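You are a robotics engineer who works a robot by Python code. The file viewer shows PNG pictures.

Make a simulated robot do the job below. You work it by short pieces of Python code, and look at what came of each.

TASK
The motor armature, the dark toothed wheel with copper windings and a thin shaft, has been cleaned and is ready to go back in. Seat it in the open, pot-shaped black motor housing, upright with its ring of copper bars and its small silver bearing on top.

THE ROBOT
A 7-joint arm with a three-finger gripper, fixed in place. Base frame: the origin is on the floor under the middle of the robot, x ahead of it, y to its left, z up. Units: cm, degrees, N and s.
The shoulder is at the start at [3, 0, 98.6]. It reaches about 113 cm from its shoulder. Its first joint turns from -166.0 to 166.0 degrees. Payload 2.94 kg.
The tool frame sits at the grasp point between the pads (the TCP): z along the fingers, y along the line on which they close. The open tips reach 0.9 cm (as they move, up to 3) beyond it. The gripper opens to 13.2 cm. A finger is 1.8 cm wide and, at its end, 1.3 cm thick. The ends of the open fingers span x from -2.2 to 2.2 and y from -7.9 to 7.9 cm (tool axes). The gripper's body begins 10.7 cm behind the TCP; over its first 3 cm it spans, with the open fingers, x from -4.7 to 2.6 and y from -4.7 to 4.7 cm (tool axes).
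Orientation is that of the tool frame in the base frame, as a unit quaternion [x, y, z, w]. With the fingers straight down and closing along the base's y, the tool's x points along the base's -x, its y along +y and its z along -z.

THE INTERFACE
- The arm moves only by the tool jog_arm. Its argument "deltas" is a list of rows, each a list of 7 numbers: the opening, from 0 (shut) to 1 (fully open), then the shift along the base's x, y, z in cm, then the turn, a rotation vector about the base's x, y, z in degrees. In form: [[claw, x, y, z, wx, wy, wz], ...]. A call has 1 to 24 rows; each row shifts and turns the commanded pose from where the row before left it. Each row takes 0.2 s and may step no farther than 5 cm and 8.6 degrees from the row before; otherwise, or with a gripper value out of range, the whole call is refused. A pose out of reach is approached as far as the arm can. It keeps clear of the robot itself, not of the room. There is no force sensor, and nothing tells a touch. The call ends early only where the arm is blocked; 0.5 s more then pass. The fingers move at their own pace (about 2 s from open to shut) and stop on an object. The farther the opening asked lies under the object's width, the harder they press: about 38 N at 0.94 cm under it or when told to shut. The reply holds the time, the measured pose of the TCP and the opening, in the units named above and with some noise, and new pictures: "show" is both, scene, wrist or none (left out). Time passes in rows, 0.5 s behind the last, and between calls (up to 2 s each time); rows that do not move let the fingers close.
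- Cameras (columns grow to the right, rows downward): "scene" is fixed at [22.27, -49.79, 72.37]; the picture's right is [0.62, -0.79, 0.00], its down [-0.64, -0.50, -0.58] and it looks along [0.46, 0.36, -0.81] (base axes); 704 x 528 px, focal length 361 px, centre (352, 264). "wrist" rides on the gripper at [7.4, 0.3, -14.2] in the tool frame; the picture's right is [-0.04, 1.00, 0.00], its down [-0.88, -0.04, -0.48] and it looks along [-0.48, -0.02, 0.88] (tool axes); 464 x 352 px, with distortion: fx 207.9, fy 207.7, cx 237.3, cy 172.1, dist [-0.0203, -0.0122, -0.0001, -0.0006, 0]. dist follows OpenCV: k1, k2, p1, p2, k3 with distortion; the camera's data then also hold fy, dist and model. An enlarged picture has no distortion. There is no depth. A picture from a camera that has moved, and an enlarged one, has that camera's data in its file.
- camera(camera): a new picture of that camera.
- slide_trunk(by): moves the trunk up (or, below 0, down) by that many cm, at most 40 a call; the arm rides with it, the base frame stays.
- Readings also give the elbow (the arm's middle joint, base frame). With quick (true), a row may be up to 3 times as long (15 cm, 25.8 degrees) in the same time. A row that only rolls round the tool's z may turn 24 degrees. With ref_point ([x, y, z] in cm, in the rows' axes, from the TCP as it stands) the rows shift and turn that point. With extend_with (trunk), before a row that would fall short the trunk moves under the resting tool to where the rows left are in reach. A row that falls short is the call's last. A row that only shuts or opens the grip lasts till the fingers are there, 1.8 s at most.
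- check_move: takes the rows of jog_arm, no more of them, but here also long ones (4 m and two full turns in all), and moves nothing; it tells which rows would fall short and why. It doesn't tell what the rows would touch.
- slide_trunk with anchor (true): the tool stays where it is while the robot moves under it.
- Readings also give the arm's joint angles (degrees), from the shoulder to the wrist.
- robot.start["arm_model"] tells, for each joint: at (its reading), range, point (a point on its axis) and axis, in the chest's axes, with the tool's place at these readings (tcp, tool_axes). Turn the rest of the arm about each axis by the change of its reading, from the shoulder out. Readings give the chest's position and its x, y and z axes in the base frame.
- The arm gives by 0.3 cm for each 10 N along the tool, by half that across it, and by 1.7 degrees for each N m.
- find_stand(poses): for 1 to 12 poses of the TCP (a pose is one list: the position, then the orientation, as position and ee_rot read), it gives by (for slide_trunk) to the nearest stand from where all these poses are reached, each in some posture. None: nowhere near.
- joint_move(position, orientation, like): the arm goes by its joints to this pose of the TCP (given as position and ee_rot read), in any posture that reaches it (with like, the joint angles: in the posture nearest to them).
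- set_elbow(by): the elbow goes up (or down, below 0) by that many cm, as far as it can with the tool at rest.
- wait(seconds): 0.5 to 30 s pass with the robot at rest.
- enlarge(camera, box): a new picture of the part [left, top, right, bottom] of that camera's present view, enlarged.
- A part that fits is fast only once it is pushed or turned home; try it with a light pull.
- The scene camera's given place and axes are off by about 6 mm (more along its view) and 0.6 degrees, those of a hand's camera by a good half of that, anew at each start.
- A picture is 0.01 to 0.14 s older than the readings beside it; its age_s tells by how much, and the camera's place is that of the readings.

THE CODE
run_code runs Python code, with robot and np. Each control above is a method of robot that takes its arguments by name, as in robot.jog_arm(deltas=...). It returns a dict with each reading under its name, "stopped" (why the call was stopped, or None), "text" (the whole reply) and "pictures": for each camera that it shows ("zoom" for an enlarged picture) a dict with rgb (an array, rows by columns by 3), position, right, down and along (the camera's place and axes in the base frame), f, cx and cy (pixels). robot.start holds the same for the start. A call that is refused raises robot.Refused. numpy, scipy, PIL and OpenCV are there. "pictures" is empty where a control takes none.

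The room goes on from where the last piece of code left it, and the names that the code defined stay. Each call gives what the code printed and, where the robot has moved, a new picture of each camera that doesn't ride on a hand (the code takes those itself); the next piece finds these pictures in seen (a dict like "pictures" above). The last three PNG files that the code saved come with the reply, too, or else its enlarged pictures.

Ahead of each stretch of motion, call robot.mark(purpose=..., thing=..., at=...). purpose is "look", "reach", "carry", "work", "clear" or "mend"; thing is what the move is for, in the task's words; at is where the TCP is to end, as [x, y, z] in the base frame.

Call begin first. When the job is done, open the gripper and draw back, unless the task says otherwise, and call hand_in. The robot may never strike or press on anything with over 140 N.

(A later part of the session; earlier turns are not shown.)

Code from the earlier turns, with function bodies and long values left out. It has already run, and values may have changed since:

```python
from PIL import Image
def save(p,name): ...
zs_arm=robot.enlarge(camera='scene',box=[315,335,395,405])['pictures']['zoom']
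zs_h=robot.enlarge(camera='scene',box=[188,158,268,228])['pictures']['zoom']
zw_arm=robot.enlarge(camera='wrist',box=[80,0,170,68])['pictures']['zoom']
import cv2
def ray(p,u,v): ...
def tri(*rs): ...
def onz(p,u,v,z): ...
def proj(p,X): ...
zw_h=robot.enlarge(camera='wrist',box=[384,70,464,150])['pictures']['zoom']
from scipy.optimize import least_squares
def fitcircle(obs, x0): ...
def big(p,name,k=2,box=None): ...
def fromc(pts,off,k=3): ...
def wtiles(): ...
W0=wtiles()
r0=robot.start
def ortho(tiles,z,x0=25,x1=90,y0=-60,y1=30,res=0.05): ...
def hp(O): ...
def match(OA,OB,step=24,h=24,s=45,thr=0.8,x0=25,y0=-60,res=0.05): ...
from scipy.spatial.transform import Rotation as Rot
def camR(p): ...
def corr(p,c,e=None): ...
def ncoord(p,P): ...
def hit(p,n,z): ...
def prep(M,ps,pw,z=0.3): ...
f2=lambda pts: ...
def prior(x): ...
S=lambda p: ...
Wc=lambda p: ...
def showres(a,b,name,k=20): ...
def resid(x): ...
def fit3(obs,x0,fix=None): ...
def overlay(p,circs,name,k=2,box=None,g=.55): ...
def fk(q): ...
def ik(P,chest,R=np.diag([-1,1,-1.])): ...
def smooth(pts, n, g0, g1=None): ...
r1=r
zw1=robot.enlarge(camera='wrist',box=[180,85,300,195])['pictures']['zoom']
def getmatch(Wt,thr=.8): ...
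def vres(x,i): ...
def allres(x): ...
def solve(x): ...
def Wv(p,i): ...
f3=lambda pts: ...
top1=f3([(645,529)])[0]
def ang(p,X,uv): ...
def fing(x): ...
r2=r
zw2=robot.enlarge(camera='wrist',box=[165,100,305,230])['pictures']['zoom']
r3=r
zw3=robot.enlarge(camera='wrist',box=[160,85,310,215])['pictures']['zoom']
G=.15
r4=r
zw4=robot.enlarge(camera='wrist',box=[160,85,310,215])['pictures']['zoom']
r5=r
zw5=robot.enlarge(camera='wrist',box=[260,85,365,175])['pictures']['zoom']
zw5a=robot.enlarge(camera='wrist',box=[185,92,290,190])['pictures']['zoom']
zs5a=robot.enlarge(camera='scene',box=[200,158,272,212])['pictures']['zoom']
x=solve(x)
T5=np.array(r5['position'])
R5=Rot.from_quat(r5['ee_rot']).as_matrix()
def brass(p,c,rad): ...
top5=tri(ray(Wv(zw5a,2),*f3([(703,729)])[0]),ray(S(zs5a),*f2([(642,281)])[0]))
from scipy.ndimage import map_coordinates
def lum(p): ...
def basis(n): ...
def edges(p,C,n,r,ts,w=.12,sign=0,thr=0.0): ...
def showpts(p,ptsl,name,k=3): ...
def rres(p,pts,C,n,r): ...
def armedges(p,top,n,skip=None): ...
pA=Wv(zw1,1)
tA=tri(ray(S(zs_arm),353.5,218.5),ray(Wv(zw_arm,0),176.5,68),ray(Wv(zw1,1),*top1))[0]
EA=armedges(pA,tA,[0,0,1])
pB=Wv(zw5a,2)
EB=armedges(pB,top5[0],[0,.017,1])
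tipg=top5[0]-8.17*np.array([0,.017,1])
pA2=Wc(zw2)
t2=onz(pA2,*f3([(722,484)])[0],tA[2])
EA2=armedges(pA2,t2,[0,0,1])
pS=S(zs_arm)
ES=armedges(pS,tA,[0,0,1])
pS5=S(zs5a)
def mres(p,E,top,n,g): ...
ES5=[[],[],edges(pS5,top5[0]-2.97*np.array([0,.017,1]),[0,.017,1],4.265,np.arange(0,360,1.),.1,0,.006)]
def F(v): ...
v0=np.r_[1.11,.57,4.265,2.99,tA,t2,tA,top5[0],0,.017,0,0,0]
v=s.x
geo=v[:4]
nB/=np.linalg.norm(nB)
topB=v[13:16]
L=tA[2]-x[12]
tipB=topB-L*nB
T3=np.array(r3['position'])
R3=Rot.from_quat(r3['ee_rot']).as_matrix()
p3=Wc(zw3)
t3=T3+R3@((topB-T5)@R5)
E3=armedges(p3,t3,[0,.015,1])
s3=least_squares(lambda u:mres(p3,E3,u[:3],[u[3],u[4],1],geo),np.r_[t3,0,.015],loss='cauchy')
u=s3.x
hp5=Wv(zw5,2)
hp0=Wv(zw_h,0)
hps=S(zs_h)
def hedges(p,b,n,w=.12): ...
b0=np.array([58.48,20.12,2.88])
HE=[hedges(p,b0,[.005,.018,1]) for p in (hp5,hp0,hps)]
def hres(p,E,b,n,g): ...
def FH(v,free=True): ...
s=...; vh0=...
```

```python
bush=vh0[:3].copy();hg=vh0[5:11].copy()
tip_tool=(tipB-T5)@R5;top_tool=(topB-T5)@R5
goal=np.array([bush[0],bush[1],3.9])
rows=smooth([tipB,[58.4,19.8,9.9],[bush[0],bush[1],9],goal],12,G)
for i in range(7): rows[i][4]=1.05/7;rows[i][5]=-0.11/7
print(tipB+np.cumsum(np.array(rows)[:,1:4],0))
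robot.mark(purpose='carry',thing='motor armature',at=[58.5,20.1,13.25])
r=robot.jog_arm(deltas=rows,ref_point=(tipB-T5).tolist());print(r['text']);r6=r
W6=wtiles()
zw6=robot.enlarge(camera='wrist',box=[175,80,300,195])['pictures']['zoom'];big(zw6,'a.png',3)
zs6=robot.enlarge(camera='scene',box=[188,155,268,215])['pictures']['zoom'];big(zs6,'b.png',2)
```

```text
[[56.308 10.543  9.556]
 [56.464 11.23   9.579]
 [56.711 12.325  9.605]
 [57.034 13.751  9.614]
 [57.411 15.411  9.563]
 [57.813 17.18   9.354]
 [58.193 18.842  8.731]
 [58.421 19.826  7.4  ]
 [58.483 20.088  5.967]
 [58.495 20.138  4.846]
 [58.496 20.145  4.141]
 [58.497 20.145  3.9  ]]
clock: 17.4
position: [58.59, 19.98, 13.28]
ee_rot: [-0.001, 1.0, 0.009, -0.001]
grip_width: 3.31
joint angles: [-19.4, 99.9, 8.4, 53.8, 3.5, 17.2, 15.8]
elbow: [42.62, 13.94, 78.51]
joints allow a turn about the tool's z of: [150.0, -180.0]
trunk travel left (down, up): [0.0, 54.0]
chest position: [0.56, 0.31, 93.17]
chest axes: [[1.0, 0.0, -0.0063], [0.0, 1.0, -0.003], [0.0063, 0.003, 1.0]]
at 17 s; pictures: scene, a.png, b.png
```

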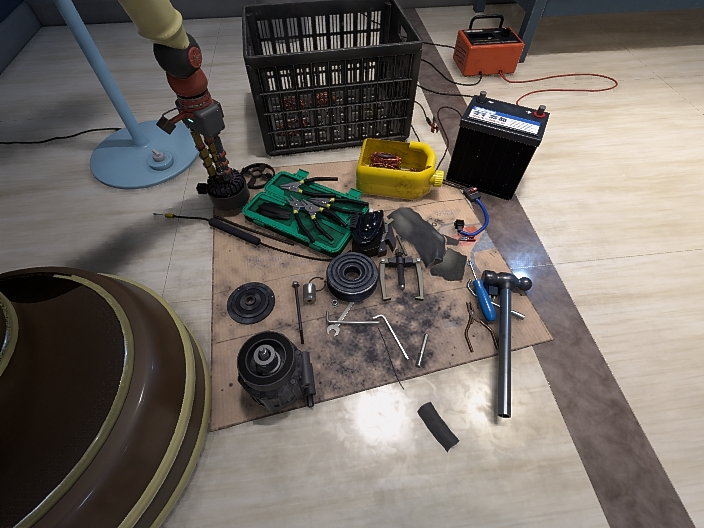

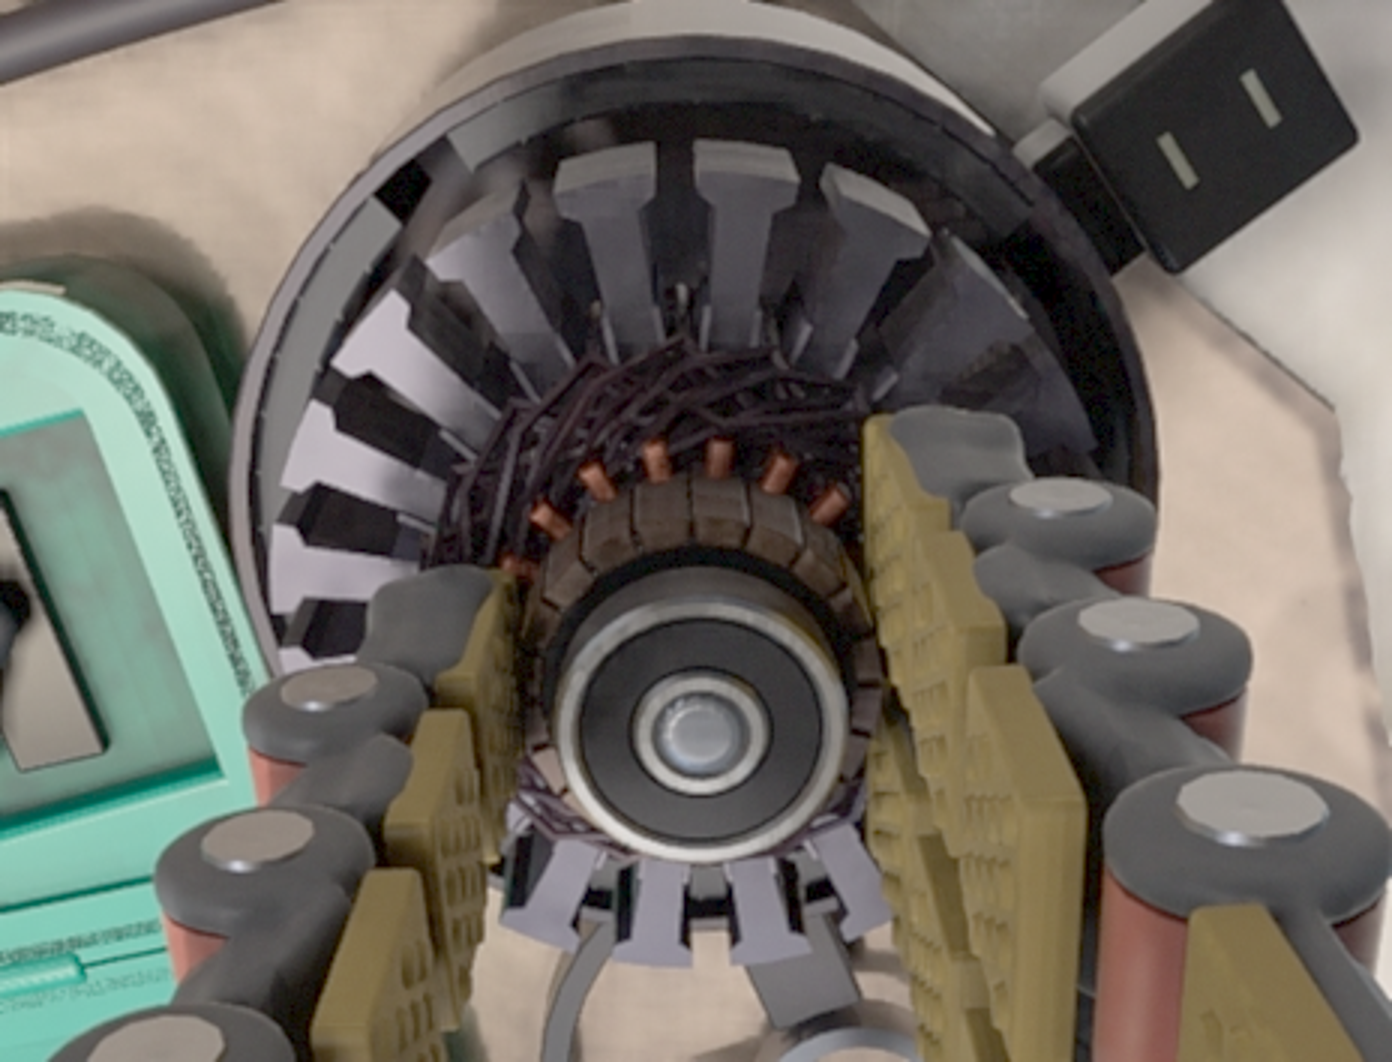

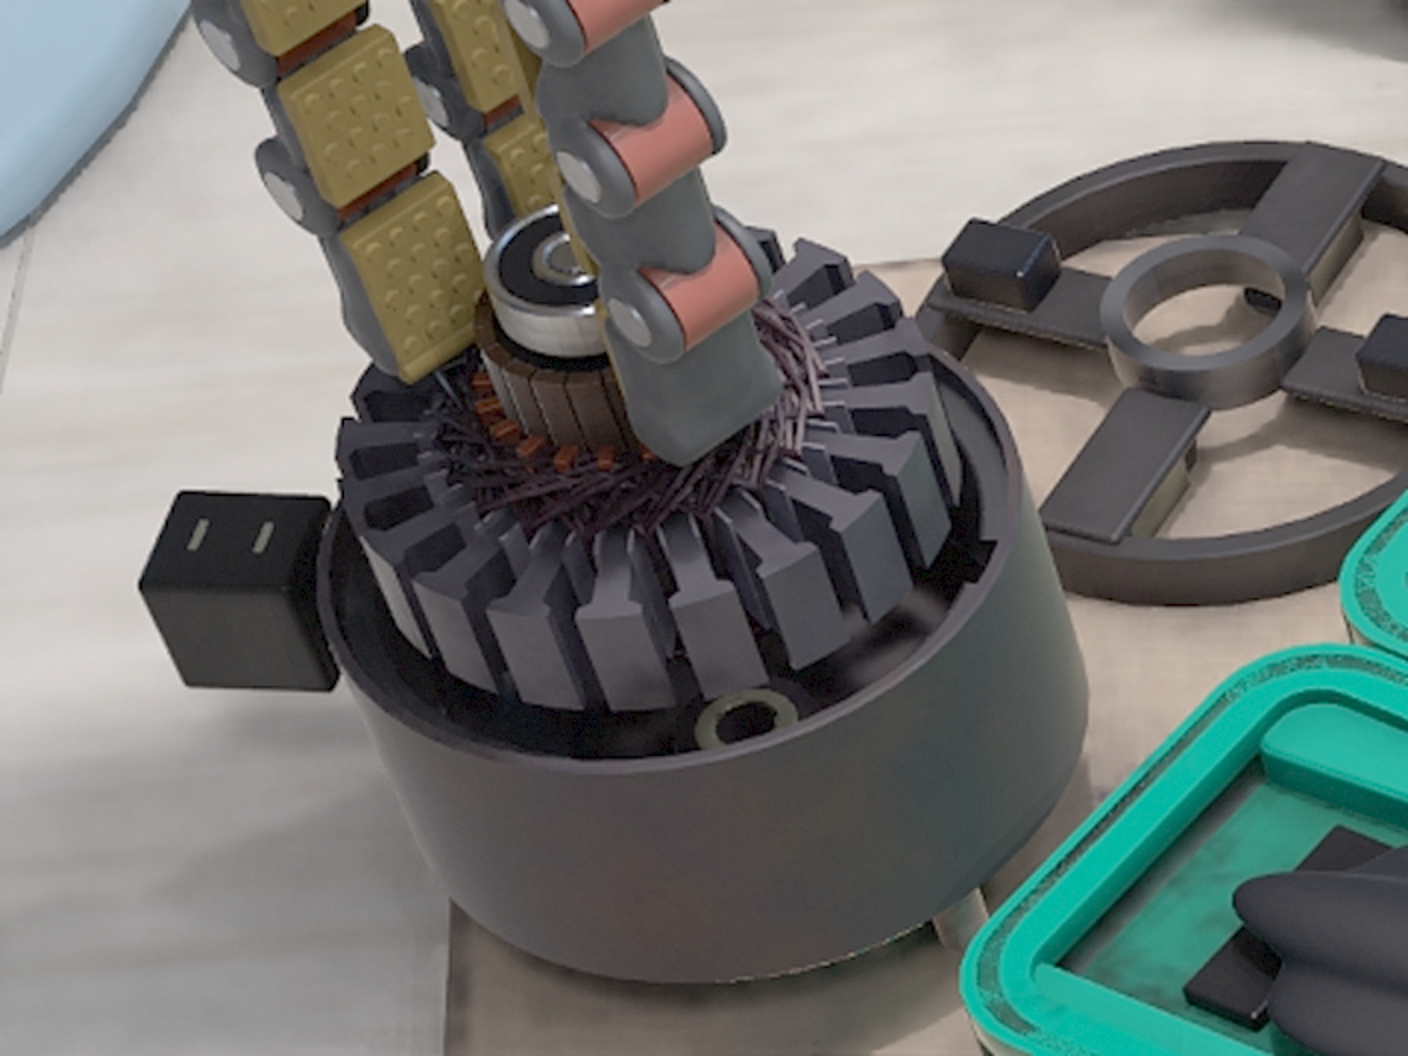

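```python
def measure(r,zw,zs,name=None,Hs=None):
    T=np.array(r['position']);R=Rot.from_quat(r['ee_rot']).as_matrix()
    p=Wc(zw);t=T+R@top_tool;n=R@(top_tool-tip_tool);n/=n[2]
    for it in range(2):
        E=armedges(p,t,n)
        u=least_squares(lambda u:mres(p,E,u[:3],[u[3],u[4],1],geo),np.r_[t,n[:2]],loss='cauchy').x;t=u[:3];n=np.r_[u[3:5],1]
    tip=t-L*n/np.linalg.norm(n)
    b=bush.copy()
    for it in range(2):
        Er=edges(p,b+[0,0,hg[2]],[0,0,1],hg[3]+.03,np.arange(0,360,1.5),.13,0,.008)
        f=least_squares(lambda c:np.r_[rres(p,Er,c+[0,0,hg[2]],[0,0,1],hg[3])/.015,(c[2]-bush[2])/.03],b,loss='cauchy');b=f.x
    print('wrist: top',t,'n',n[:2],'tip',tip,'| bush',b,'| tip-bush',tip-b,'top-bush',t-b)
    print('  tool top',(t-T)@R,'tool tip',(tip-T)@R)
    q=S(zs)
    if name: showpts(p,list(E)+[Er],name)
    tc=t-geo[3]*n
    Es=edges(q,tc,n,geo[2],np.arange(0,360,1.),.12,0,.006)
    c=least_squares(lambda c:np.r_[rres(q,Es,c,n,geo[2])/.015,(c[2]-tc[2])/.01],tc,loss='cauchy').x
    Eh=edges(q,bush+[0,0,hg[2]],[0,0,1],hg[3]+.03,np.arange(0,360,1.5),.15,0,.006)
    h=least_squares(lambda c:np.r_[rres(q,Eh,c+[0,0,hg[2]],[0,0,1],hg[3])/.015,(c[2]-bush[2])/.01],bush,loss='cauchy').x
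    print('scene: teeth',c,'housing',h,'diff',c-h)
    if name: showpts(q,[Es,Eh],'b.png',2)
    return tip,b,n,t
m6=measure(r6,zw6,zs6,'a.png')
ns6,nw6,M6=getmatch(W6);print(len(M6),np.median(M6[:,2:4]-M6[:,:2],0))
```

```text
wrist: top [58.64  20.174 11.883] n [-0.013  0.042] tip [58.743 19.833  3.726] | bush [58.518 20.245  2.798] | tip-bush [ 0.225 -0.412  0.928] top-bush [ 0.122 -0.071  9.086]
  tool top [-0.053  0.168  1.4  ] tool tip [-0.172 -0.32   9.55 ]
scene: teeth [58.652 20.054  8.88 ] housing [58.468 20.103  2.854] diff [ 0.184 -0.049  6.026]
67 [0.083 0.344]
at 17 s; pictures: a.png, b.png
```

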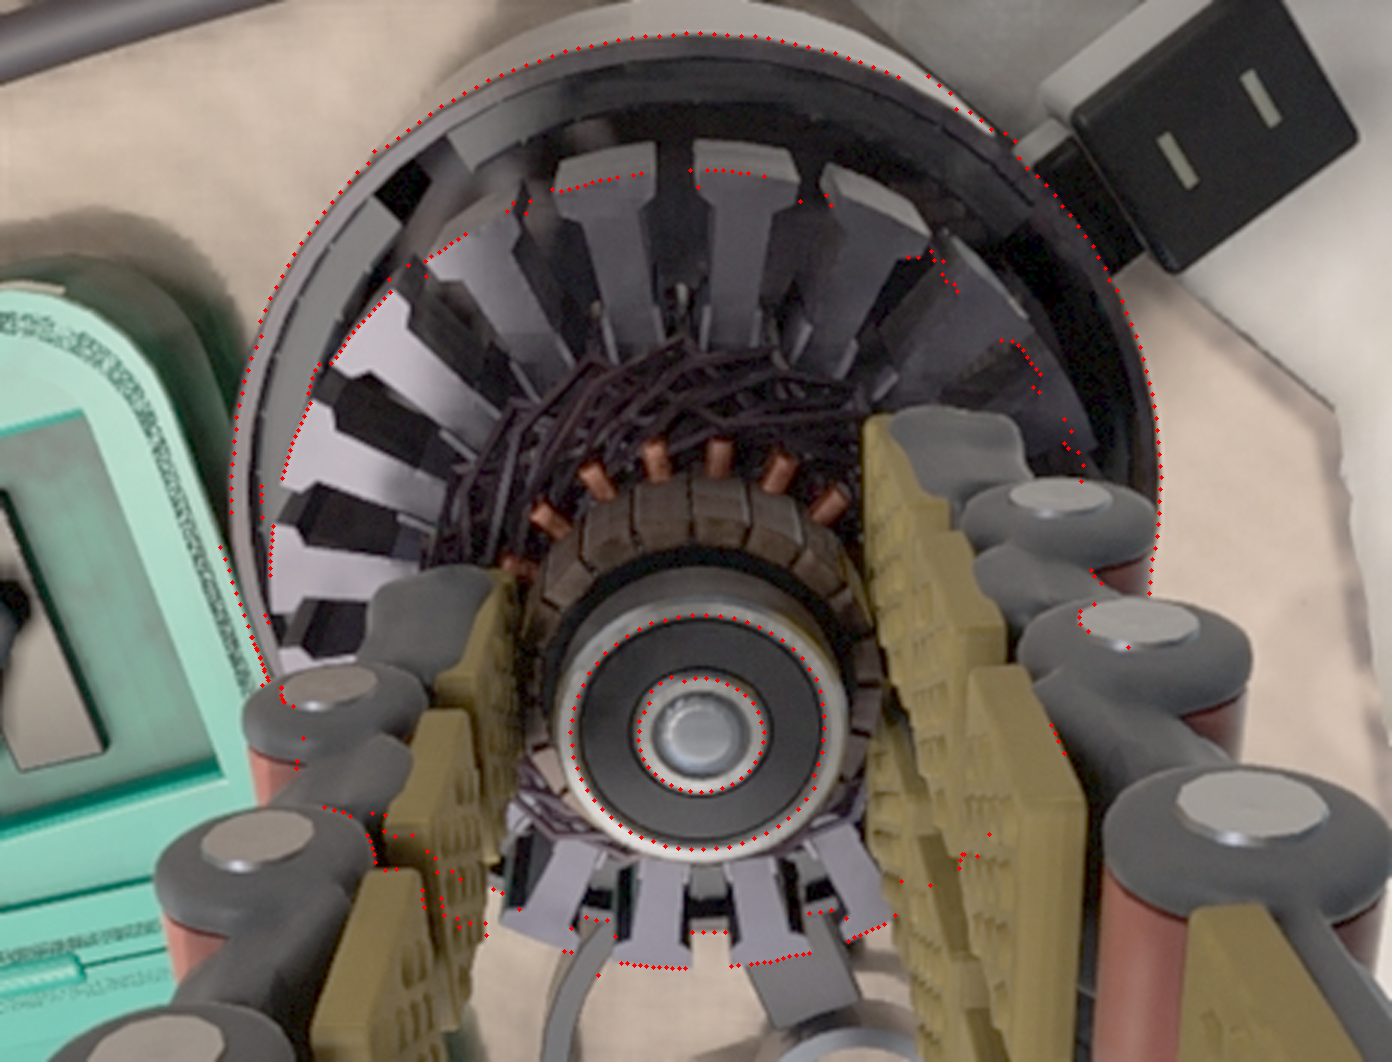

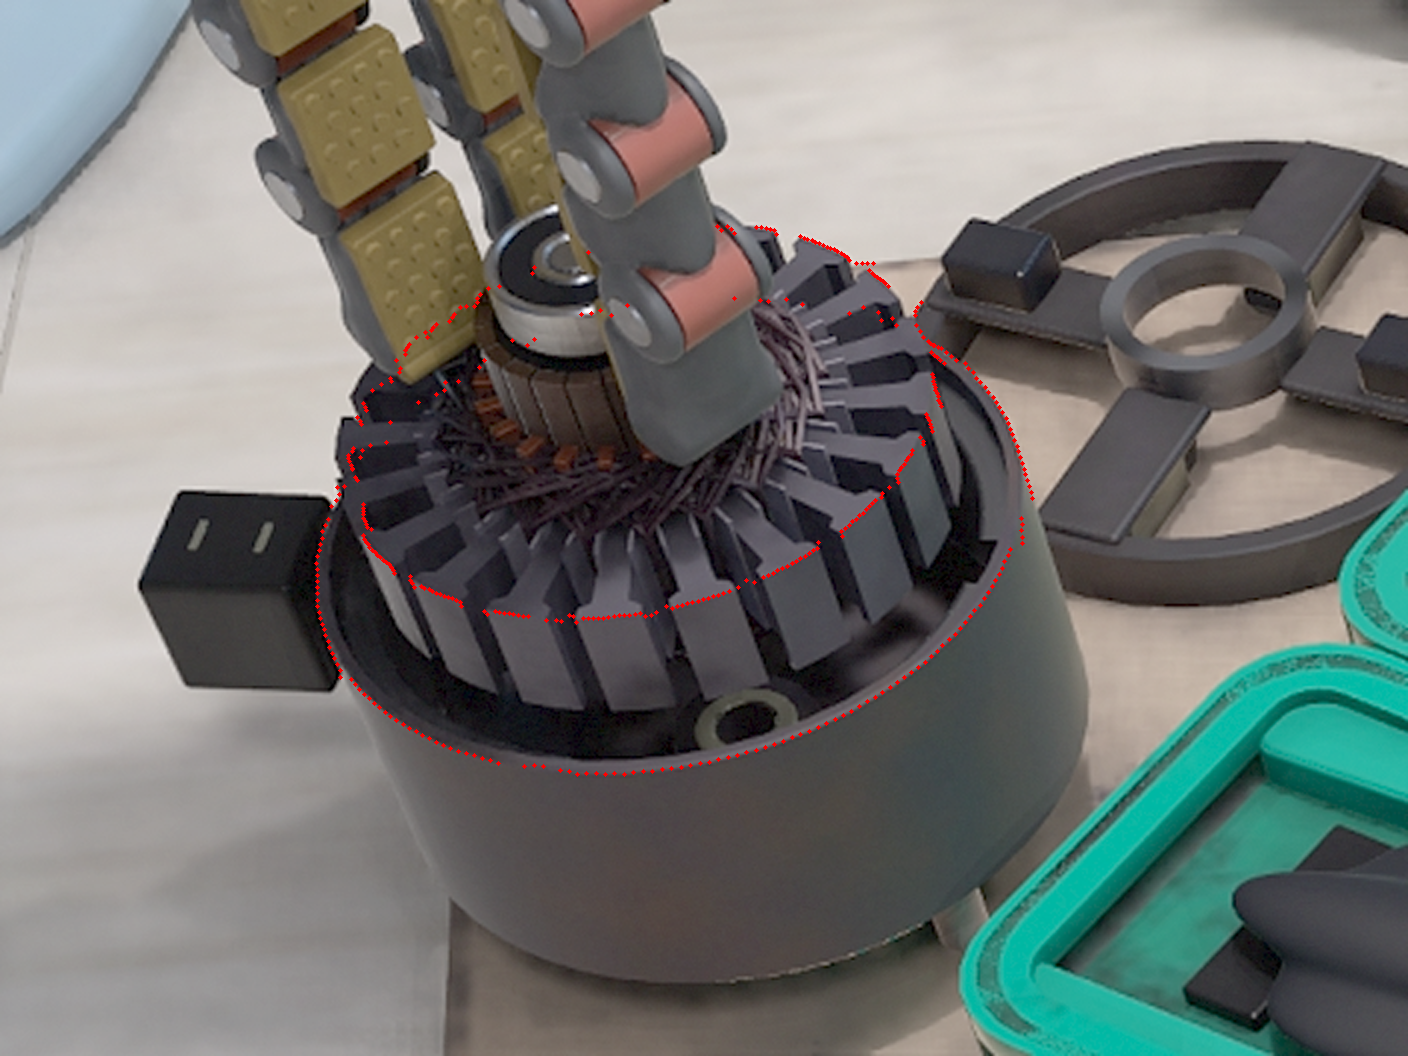

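```python
top_cam=(topB-pB['position'])@camR(pB);n_cam=nB@camR(pB)
for rr_,pp in ((r0,W0[0]),(r1,zw1),(r2,zw2),(r3,zw3),(r4,zw4),(r5,zw5a),(r6,zw6)):
    T=np.array(rr_['position']);R=Rot.from_quat(rr_['ee_rot']).as_matrix()
    print((pp['position']-T)@R,np.array(pp['along'])@R,np.array(pp['right'])@R)
def measure(r,zw,zs,name=None):
    p=Wc(zw);Rc=camR(p);t0=p['position']+Rc@top_cam;n0=Rc@n_cam
    E=(edges(p,t0,n0,geo[0],np.arange(0,360,6),.07,1,.02),edges(p,t0,n0,geo[1],np.arange(0,360,10),.07,-1,.02),edges(p,t0-geo[3]*n0,n0,geo[2],np.arange(0,360,1.),.07,0,.012))
    u=least_squares(lambda u:mres(p,E,u[:3],[u[3],u[4],1],geo),np.r_[t0,n0[:2]],loss='cauchy').x;t=u[:3];n=np.r_[u[3:5],1]
    print('held: top',t0,'n',n0[:2],' refit',t,n[:2])
    t,n=t0,n0;tip=t-L*n
    b=bush.copy()
    for it in range(2):
        Er=edges(p,b+[0,0,hg[2]],[0,0,1],hg[3]+.03,np.arange(0,360,1.5),.16 if it==0 else .08,0,.008)
        f=least_squares(lambda c:np.r_[rres(p,Er,c+[0,0,hg[2]],[0,0,1],hg[3])/.015,(c[2]-bush[2])/.03],b,loss='cauchy');b=f.x
    print('wrist: tip',tip,'| bush',b,'| tip-bush',tip-b,'top-bush',t-b)
    q=S(zs)
    if name: showpts(p,list(E)+[Er],name)
    tc=t-geo[3]*n-(b-bush);c=tc
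    for it in range(2):
        Es=edges(q,c,n,geo[2],np.arange(0,360,1.),.15 if it==0 else .08,0,.006)
        c=least_squares(lambda c:np.r_[rres(q,Es,c,n,geo[2])/.015,(c[2]-tc[2])/.003],c,loss='cauchy').x
    Eh=edges(q,bush+[0,0,hg[2]],[0,0,1],hg[3]+.03,np.arange(0,360,1.5),.15,0,.006)
    h=least_squares(lambda c:np.r_[rres(q,Eh,c+[0,0,hg[2]],[0,0,1],hg[3])/.015,(c[2]-bush[2])/.003],bush,loss='cauchy').x
    print('scene: teeth',c,'housing',h,'diff',c-h)
    if name: showpts(q,[Es,Eh],'b.png',2)
    return tip,b,n,t
m6=measure(r6,zw6,zs6,'a.png')
```

```text
[  7.31   0.21 -14.12] [-0.473 -0.019  0.881] [-0.042  0.999 -0.001]
[  7.318   0.365 -14.115] [-0.475 -0.022  0.88 ] [-0.043  0.999  0.002]
[  7.285   0.446 -14.239] [-0.475 -0.022  0.88 ] [-0.044  0.999  0.001]
[  7.378   0.401 -14.151] [-0.475 -0.02   0.88 ] [-0.044  0.999 -0.001]
[  7.529   0.272 -14.131] [-0.474 -0.021  0.88 ] [-0.043  0.999  0.001]
[  7.319   0.312 -14.201] [-0.475 -0.02   0.88 ] [-0.045  0.999 -0.002]
[  7.418   0.469 -14.109] [-0.477 -0.02   0.879] [-0.042  0.999  0.   ]
held: top [58.573 20.179 12.046] n [ 0.002 -0.002]  refit [58.565 20.179 12.058] [ 0.002 -0.002]
wrist: tip [58.559 20.197  3.88 ] | bush [58.518 20.244  2.805] | tip-bush [ 0.041 -0.047  1.075] top-bush [ 0.055 -0.065  9.241]
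scene: teeth [58.476 19.977  9.138] housing [58.499 20.163  2.793] diff [-0.022 -0.187  6.345]
at 17 s; pictures: a.png, b.png
```

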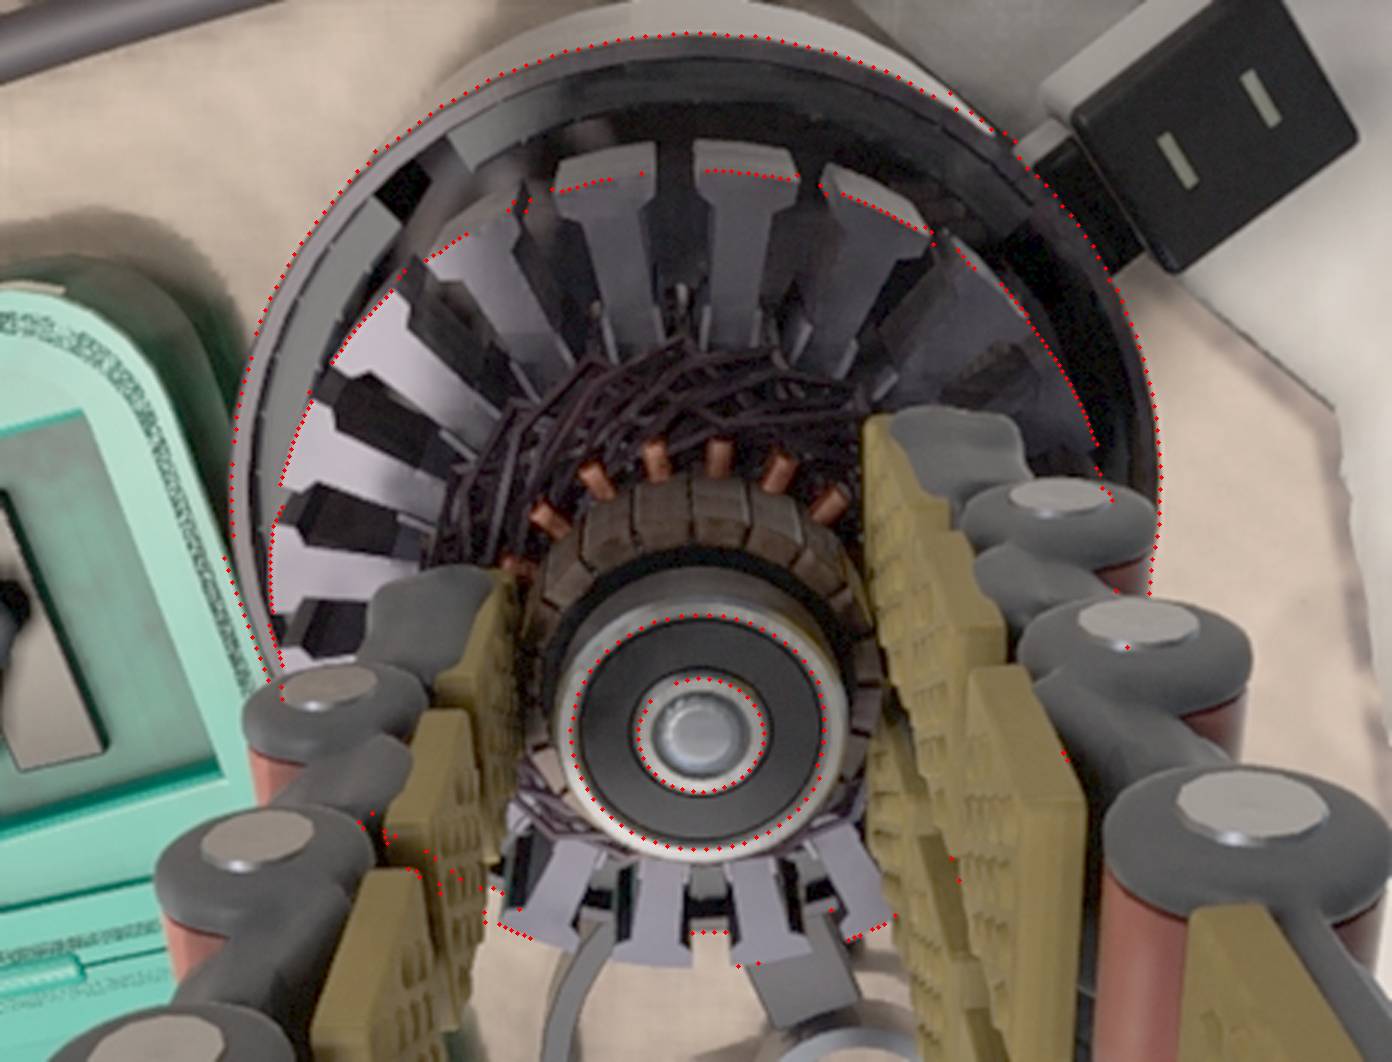

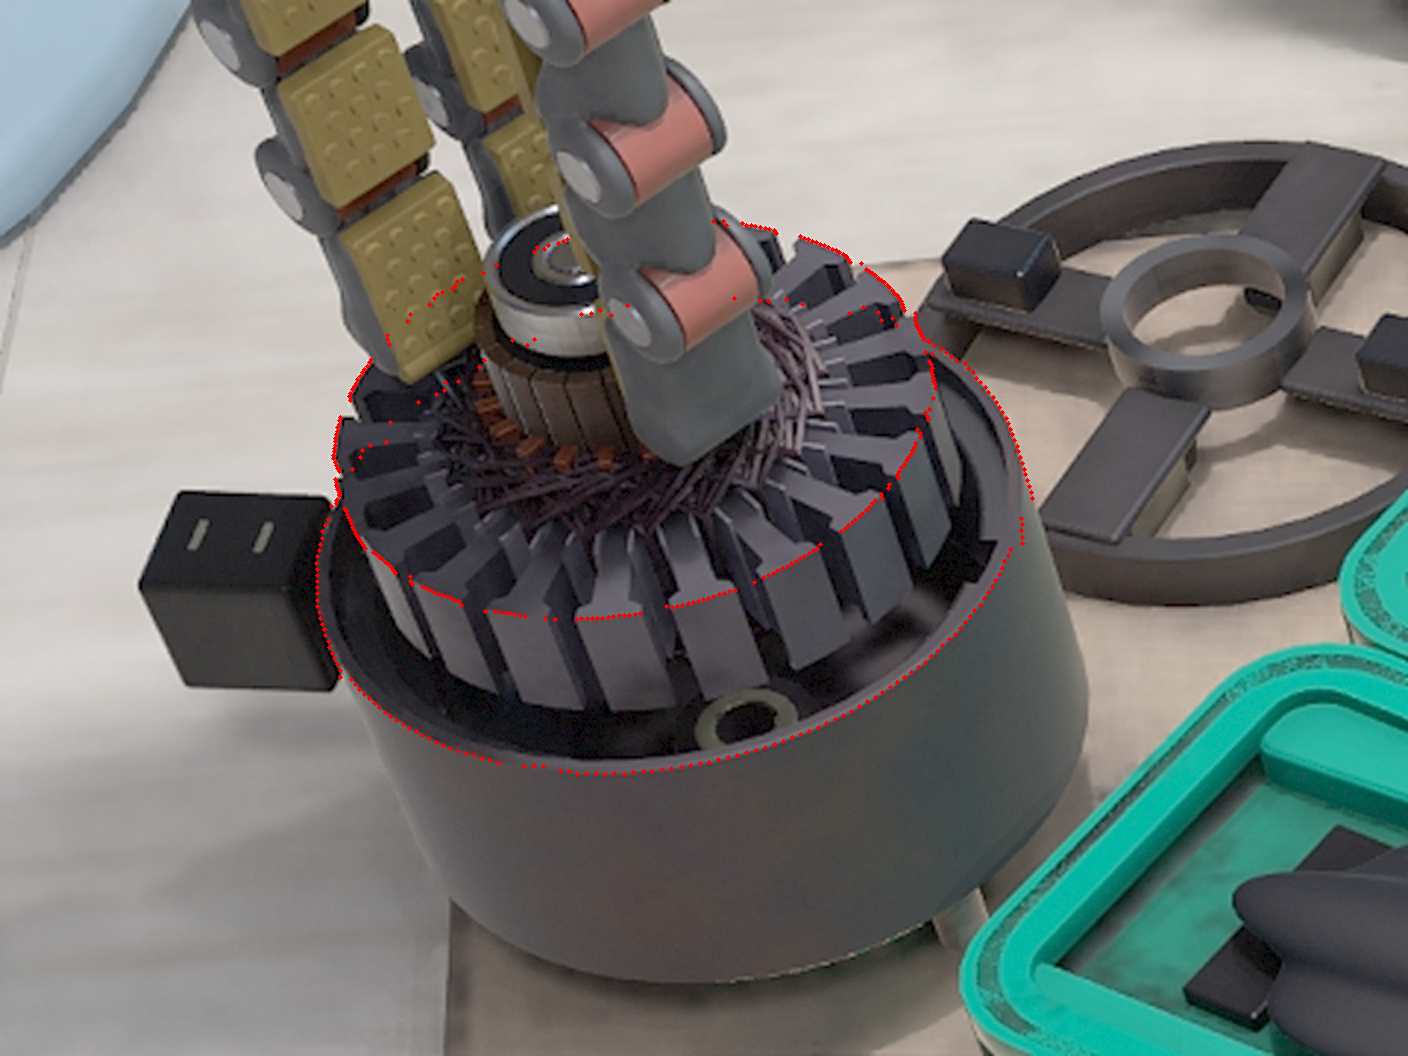

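```python
def look():
    zw=robot.enlarge(camera='wrist',box=[170,80,305,200])['pictures']['zoom']
    zs=robot.enlarge(camera='scene',box=[188,155,268,215])['pictures']['zoom'];return zw,zs
robot.mark(purpose='carry',thing='motor armature',at=[58.5,20.1,12.45])
r=robot.jog_arm(deltas=[[G,-.02,.03,-.25,0,0,0],[G,-.02,.03,-.33,0,0,0],[G,0,0,-.2,0,0,0]]);print(r['text']);r7=r
zw7,zs7=look();m7=measure(r7,zw7,zs7,'a.png')
```

```text
clock: 18.4
position: [58.48, 20.09, 12.64]
ee_rot: [-0.003, 1.0, 0.01, 0.0]
grip_width: 3.31
joint angles: [-19.4, 101.3, 8.0, 52.4, 3.4, 17.6, 16.0]
elbow: [42.15, 13.96, 77.54]
joints allow a turn about the tool's z of: [150.0, -190.0]
trunk travel left (down, up): [0.0, 54.0]
chest position: [0.55, 0.3, 93.17]
chest axes: [[1.0, 0.0, -0.0063], [0.0, 1.0, -0.0029], [0.0063, 0.0029, 1.0]]
held: top [58.408 20.214 11.268] n [ 0.001 -0.005]  refit [58.394 20.215 11.287] [ 0.001 -0.005]
wrist: tip [58.396 20.253  3.102] | bush [58.41  20.233  2.778] | tip-bush [-0.014  0.019  0.324] top-bush [-0.002 -0.019  8.49 ]
scene: teeth [58.483 20.149  8.279] housing [58.5   20.163  2.793] diff [-0.017 -0.015  5.485]
at 18 s; pictures: scene, a.png, b.png
```

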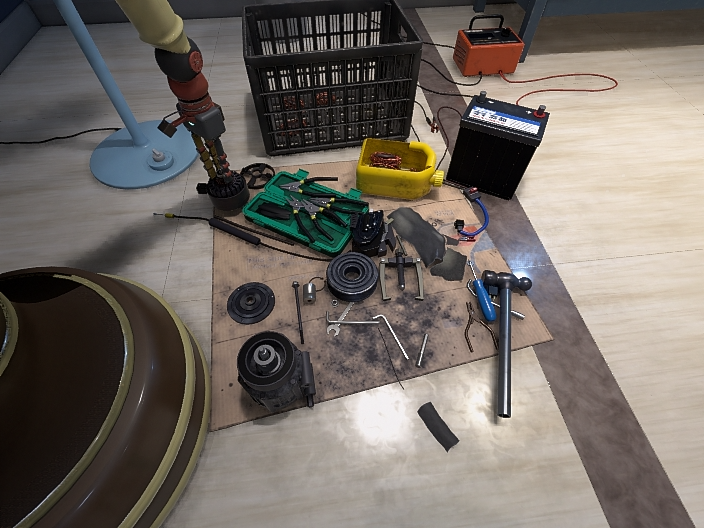

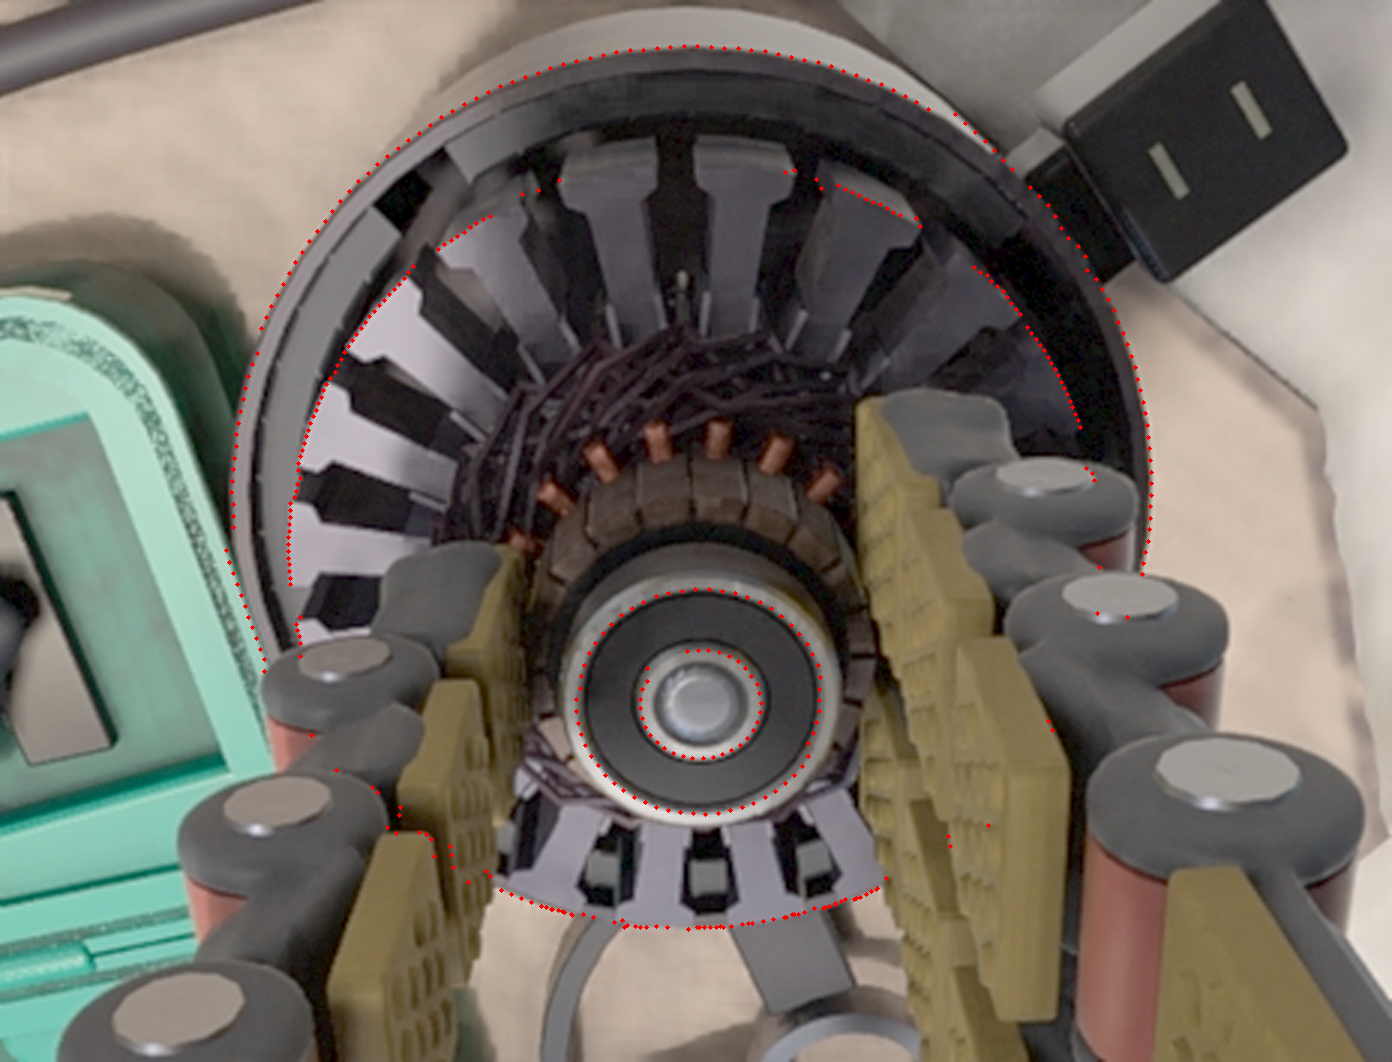

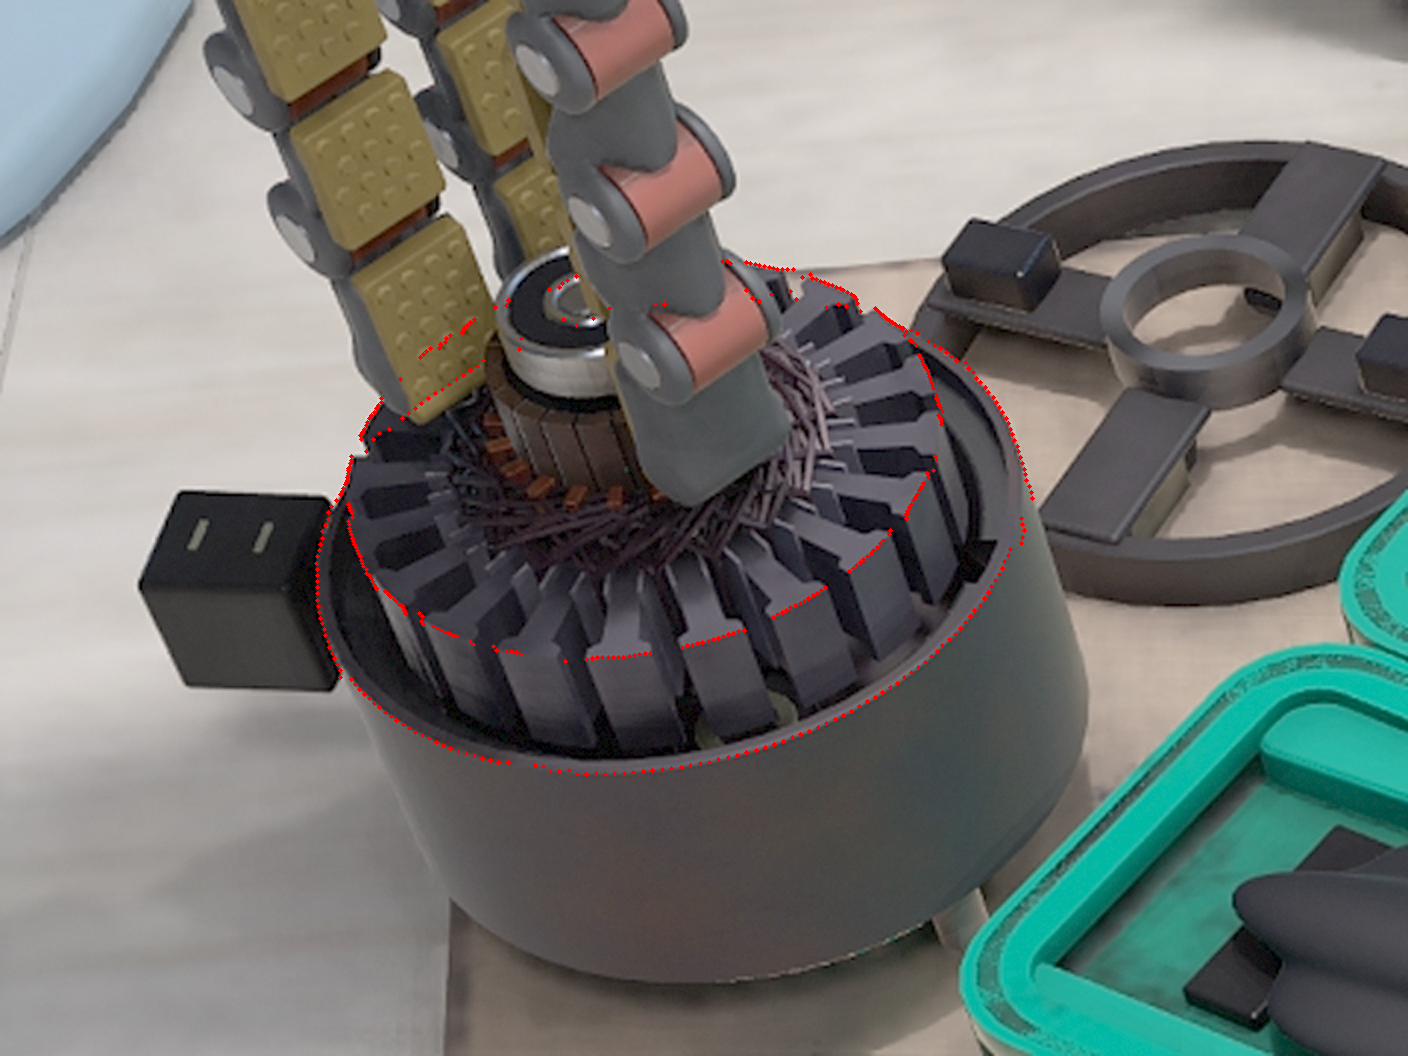

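```python
robot.mark(purpose='carry',thing='motor armature',at=[58.5,20.1,11.5])
r=robot.jog_arm(deltas=[[G,0,0,-.2,0,0,0],[G,0,0,-.27,0,0,0],[G,0,0,-.27,0,0,0],[G,0,0,-.2,0,0,0]]);print(r['text']);r8=r
zw8,zs8=look();m8=measure(r8,zw8,zs8,'a.png')
```

```text
clock: 19.5
position: [58.52, 20.07, 11.59]
ee_rot: [-0.001, 1.0, 0.009, 0.0]
grip_width: 3.31
joint angles: [-19.4, 103.2, 7.4, 50.4, 3.3, 18.4, 16.1]
elbow: [41.83, 13.88, 76.29]
joints allow a turn about the tool's z of: [150.0, -190.0]
trunk travel left (down, up): [0.0, 54.0]
chest position: [0.55, 0.3, 93.17]
chest axes: [[1.0, 0.0, -0.0062], [0.0, 1.0, -0.0029], [0.0062, 0.0029, 1.0]]
held: top [58.434 20.328 10.267] n [ 0.004 -0.002]  refit [58.419 20.328 10.29 ] [ 0.002 -0.003]
wrist: tip [58.399 20.347  2.101] | bush [58.432 20.341  2.699] | tip-bush [-0.032  0.006 -0.597] top-bush [ 0.002 -0.013  7.568]
scene: teeth [58.479 20.14   7.358] housing [58.483 20.133  2.832] diff [-0.004  0.007  4.525]
at 20 s; pictures: scene, a.png, b.png
```

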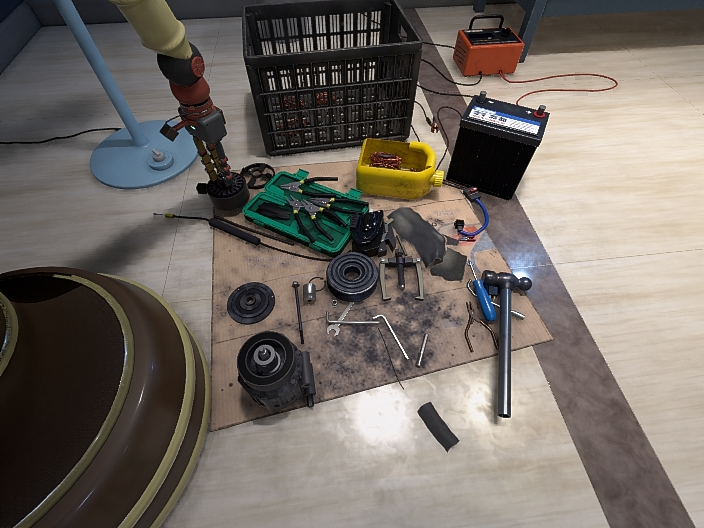

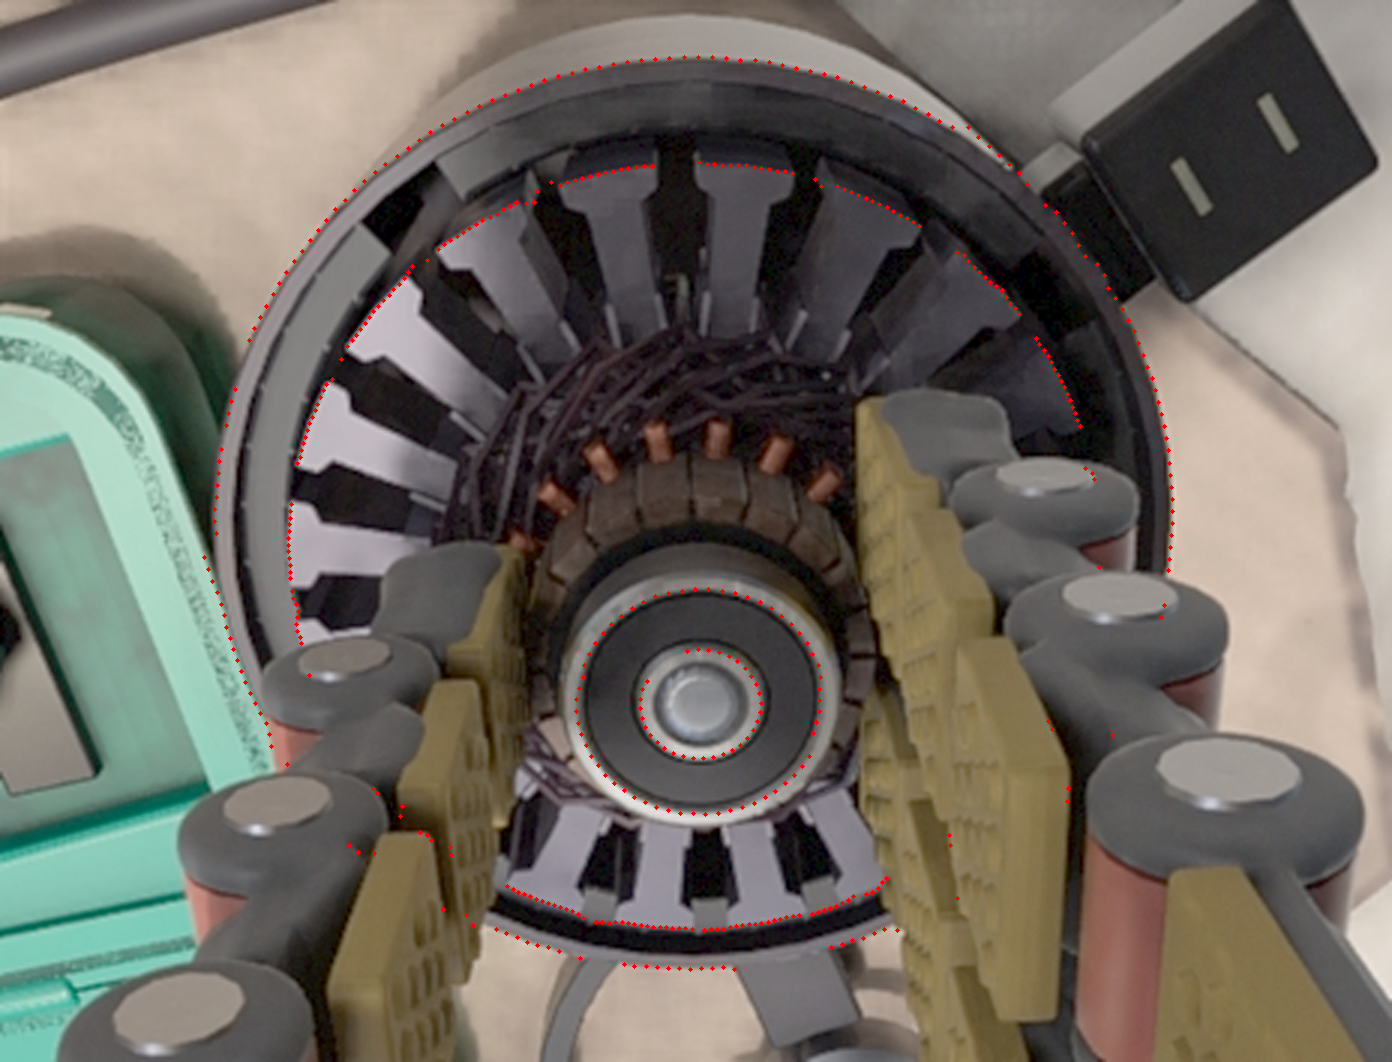

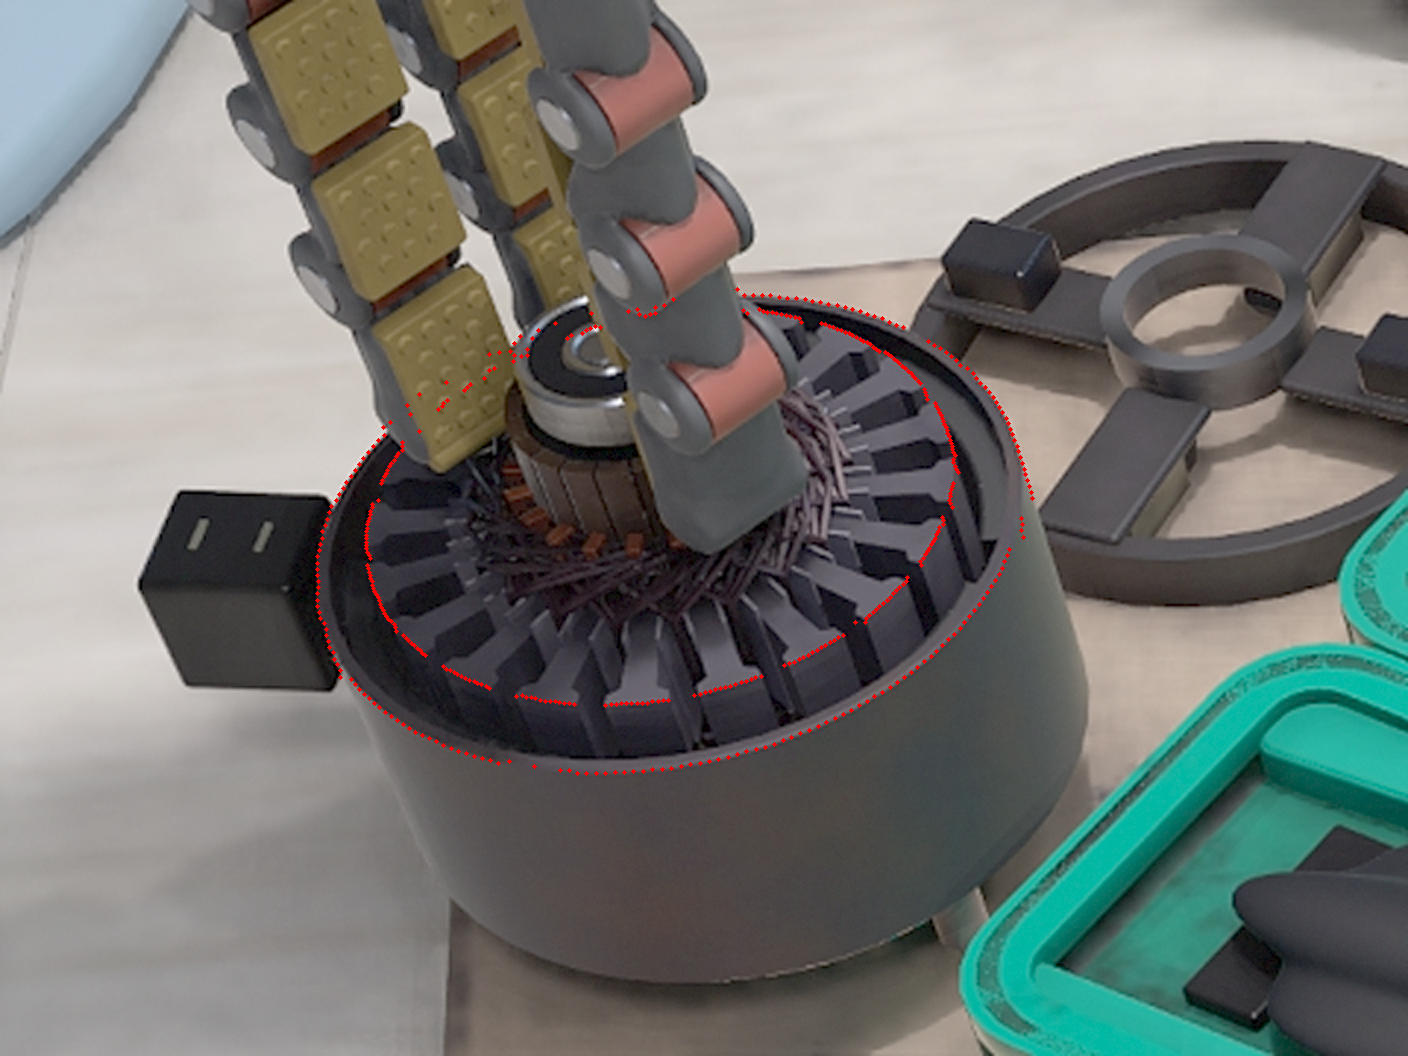

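```python
robot.mark(purpose='carry',thing='motor armature',at=[58.5,20.1,9.9])
r=robot.jog_arm(deltas=[[G,0,0,-d,0,0,0] for d in (.2,.35,.4,.35,.25,.15)]);print(r['text']);r9=r
zw9,zs9=look();m9=measure(r9,zw9,zs9,'a.png')
```

```text
clock: 21.0
position: [58.62, 20.07, 9.97]
ee_rot: [-0.001, 1.0, 0.009, 0.0]
grip_width: 3.31
joint angles: [-19.4, 106.5, 6.3, 46.8, 3.0, 19.7, 16.4]
elbow: [40.71, 13.53, 74.5]
joints allow a turn about the tool's z of: [150.0, -190.0]
trunk travel left (down, up): [0.0, 54.0]
chest position: [0.51, 0.29, 93.18]
chest axes: [[1.0, 0.0, -0.0058], [0.0, 1.0, -0.0028], [0.0058, 0.0028, 1.0]]
held: top [58.482 20.215  8.8  ] n [ 0.002 -0.003]  refit [58.47  20.216  8.815] [ 0.001 -0.001]
wrist: tip [58.463 20.239  0.635] | bush [58.407 20.203  2.806] | tip-bush [ 0.055  0.036 -2.171] top-bush [0.075 0.013 5.994]
scene: teeth [58.577 20.203  5.782] housing [58.481 20.13   2.836] diff [0.096 0.073 2.946]
at 21 s; pictures: scene, a.png, b.png
```

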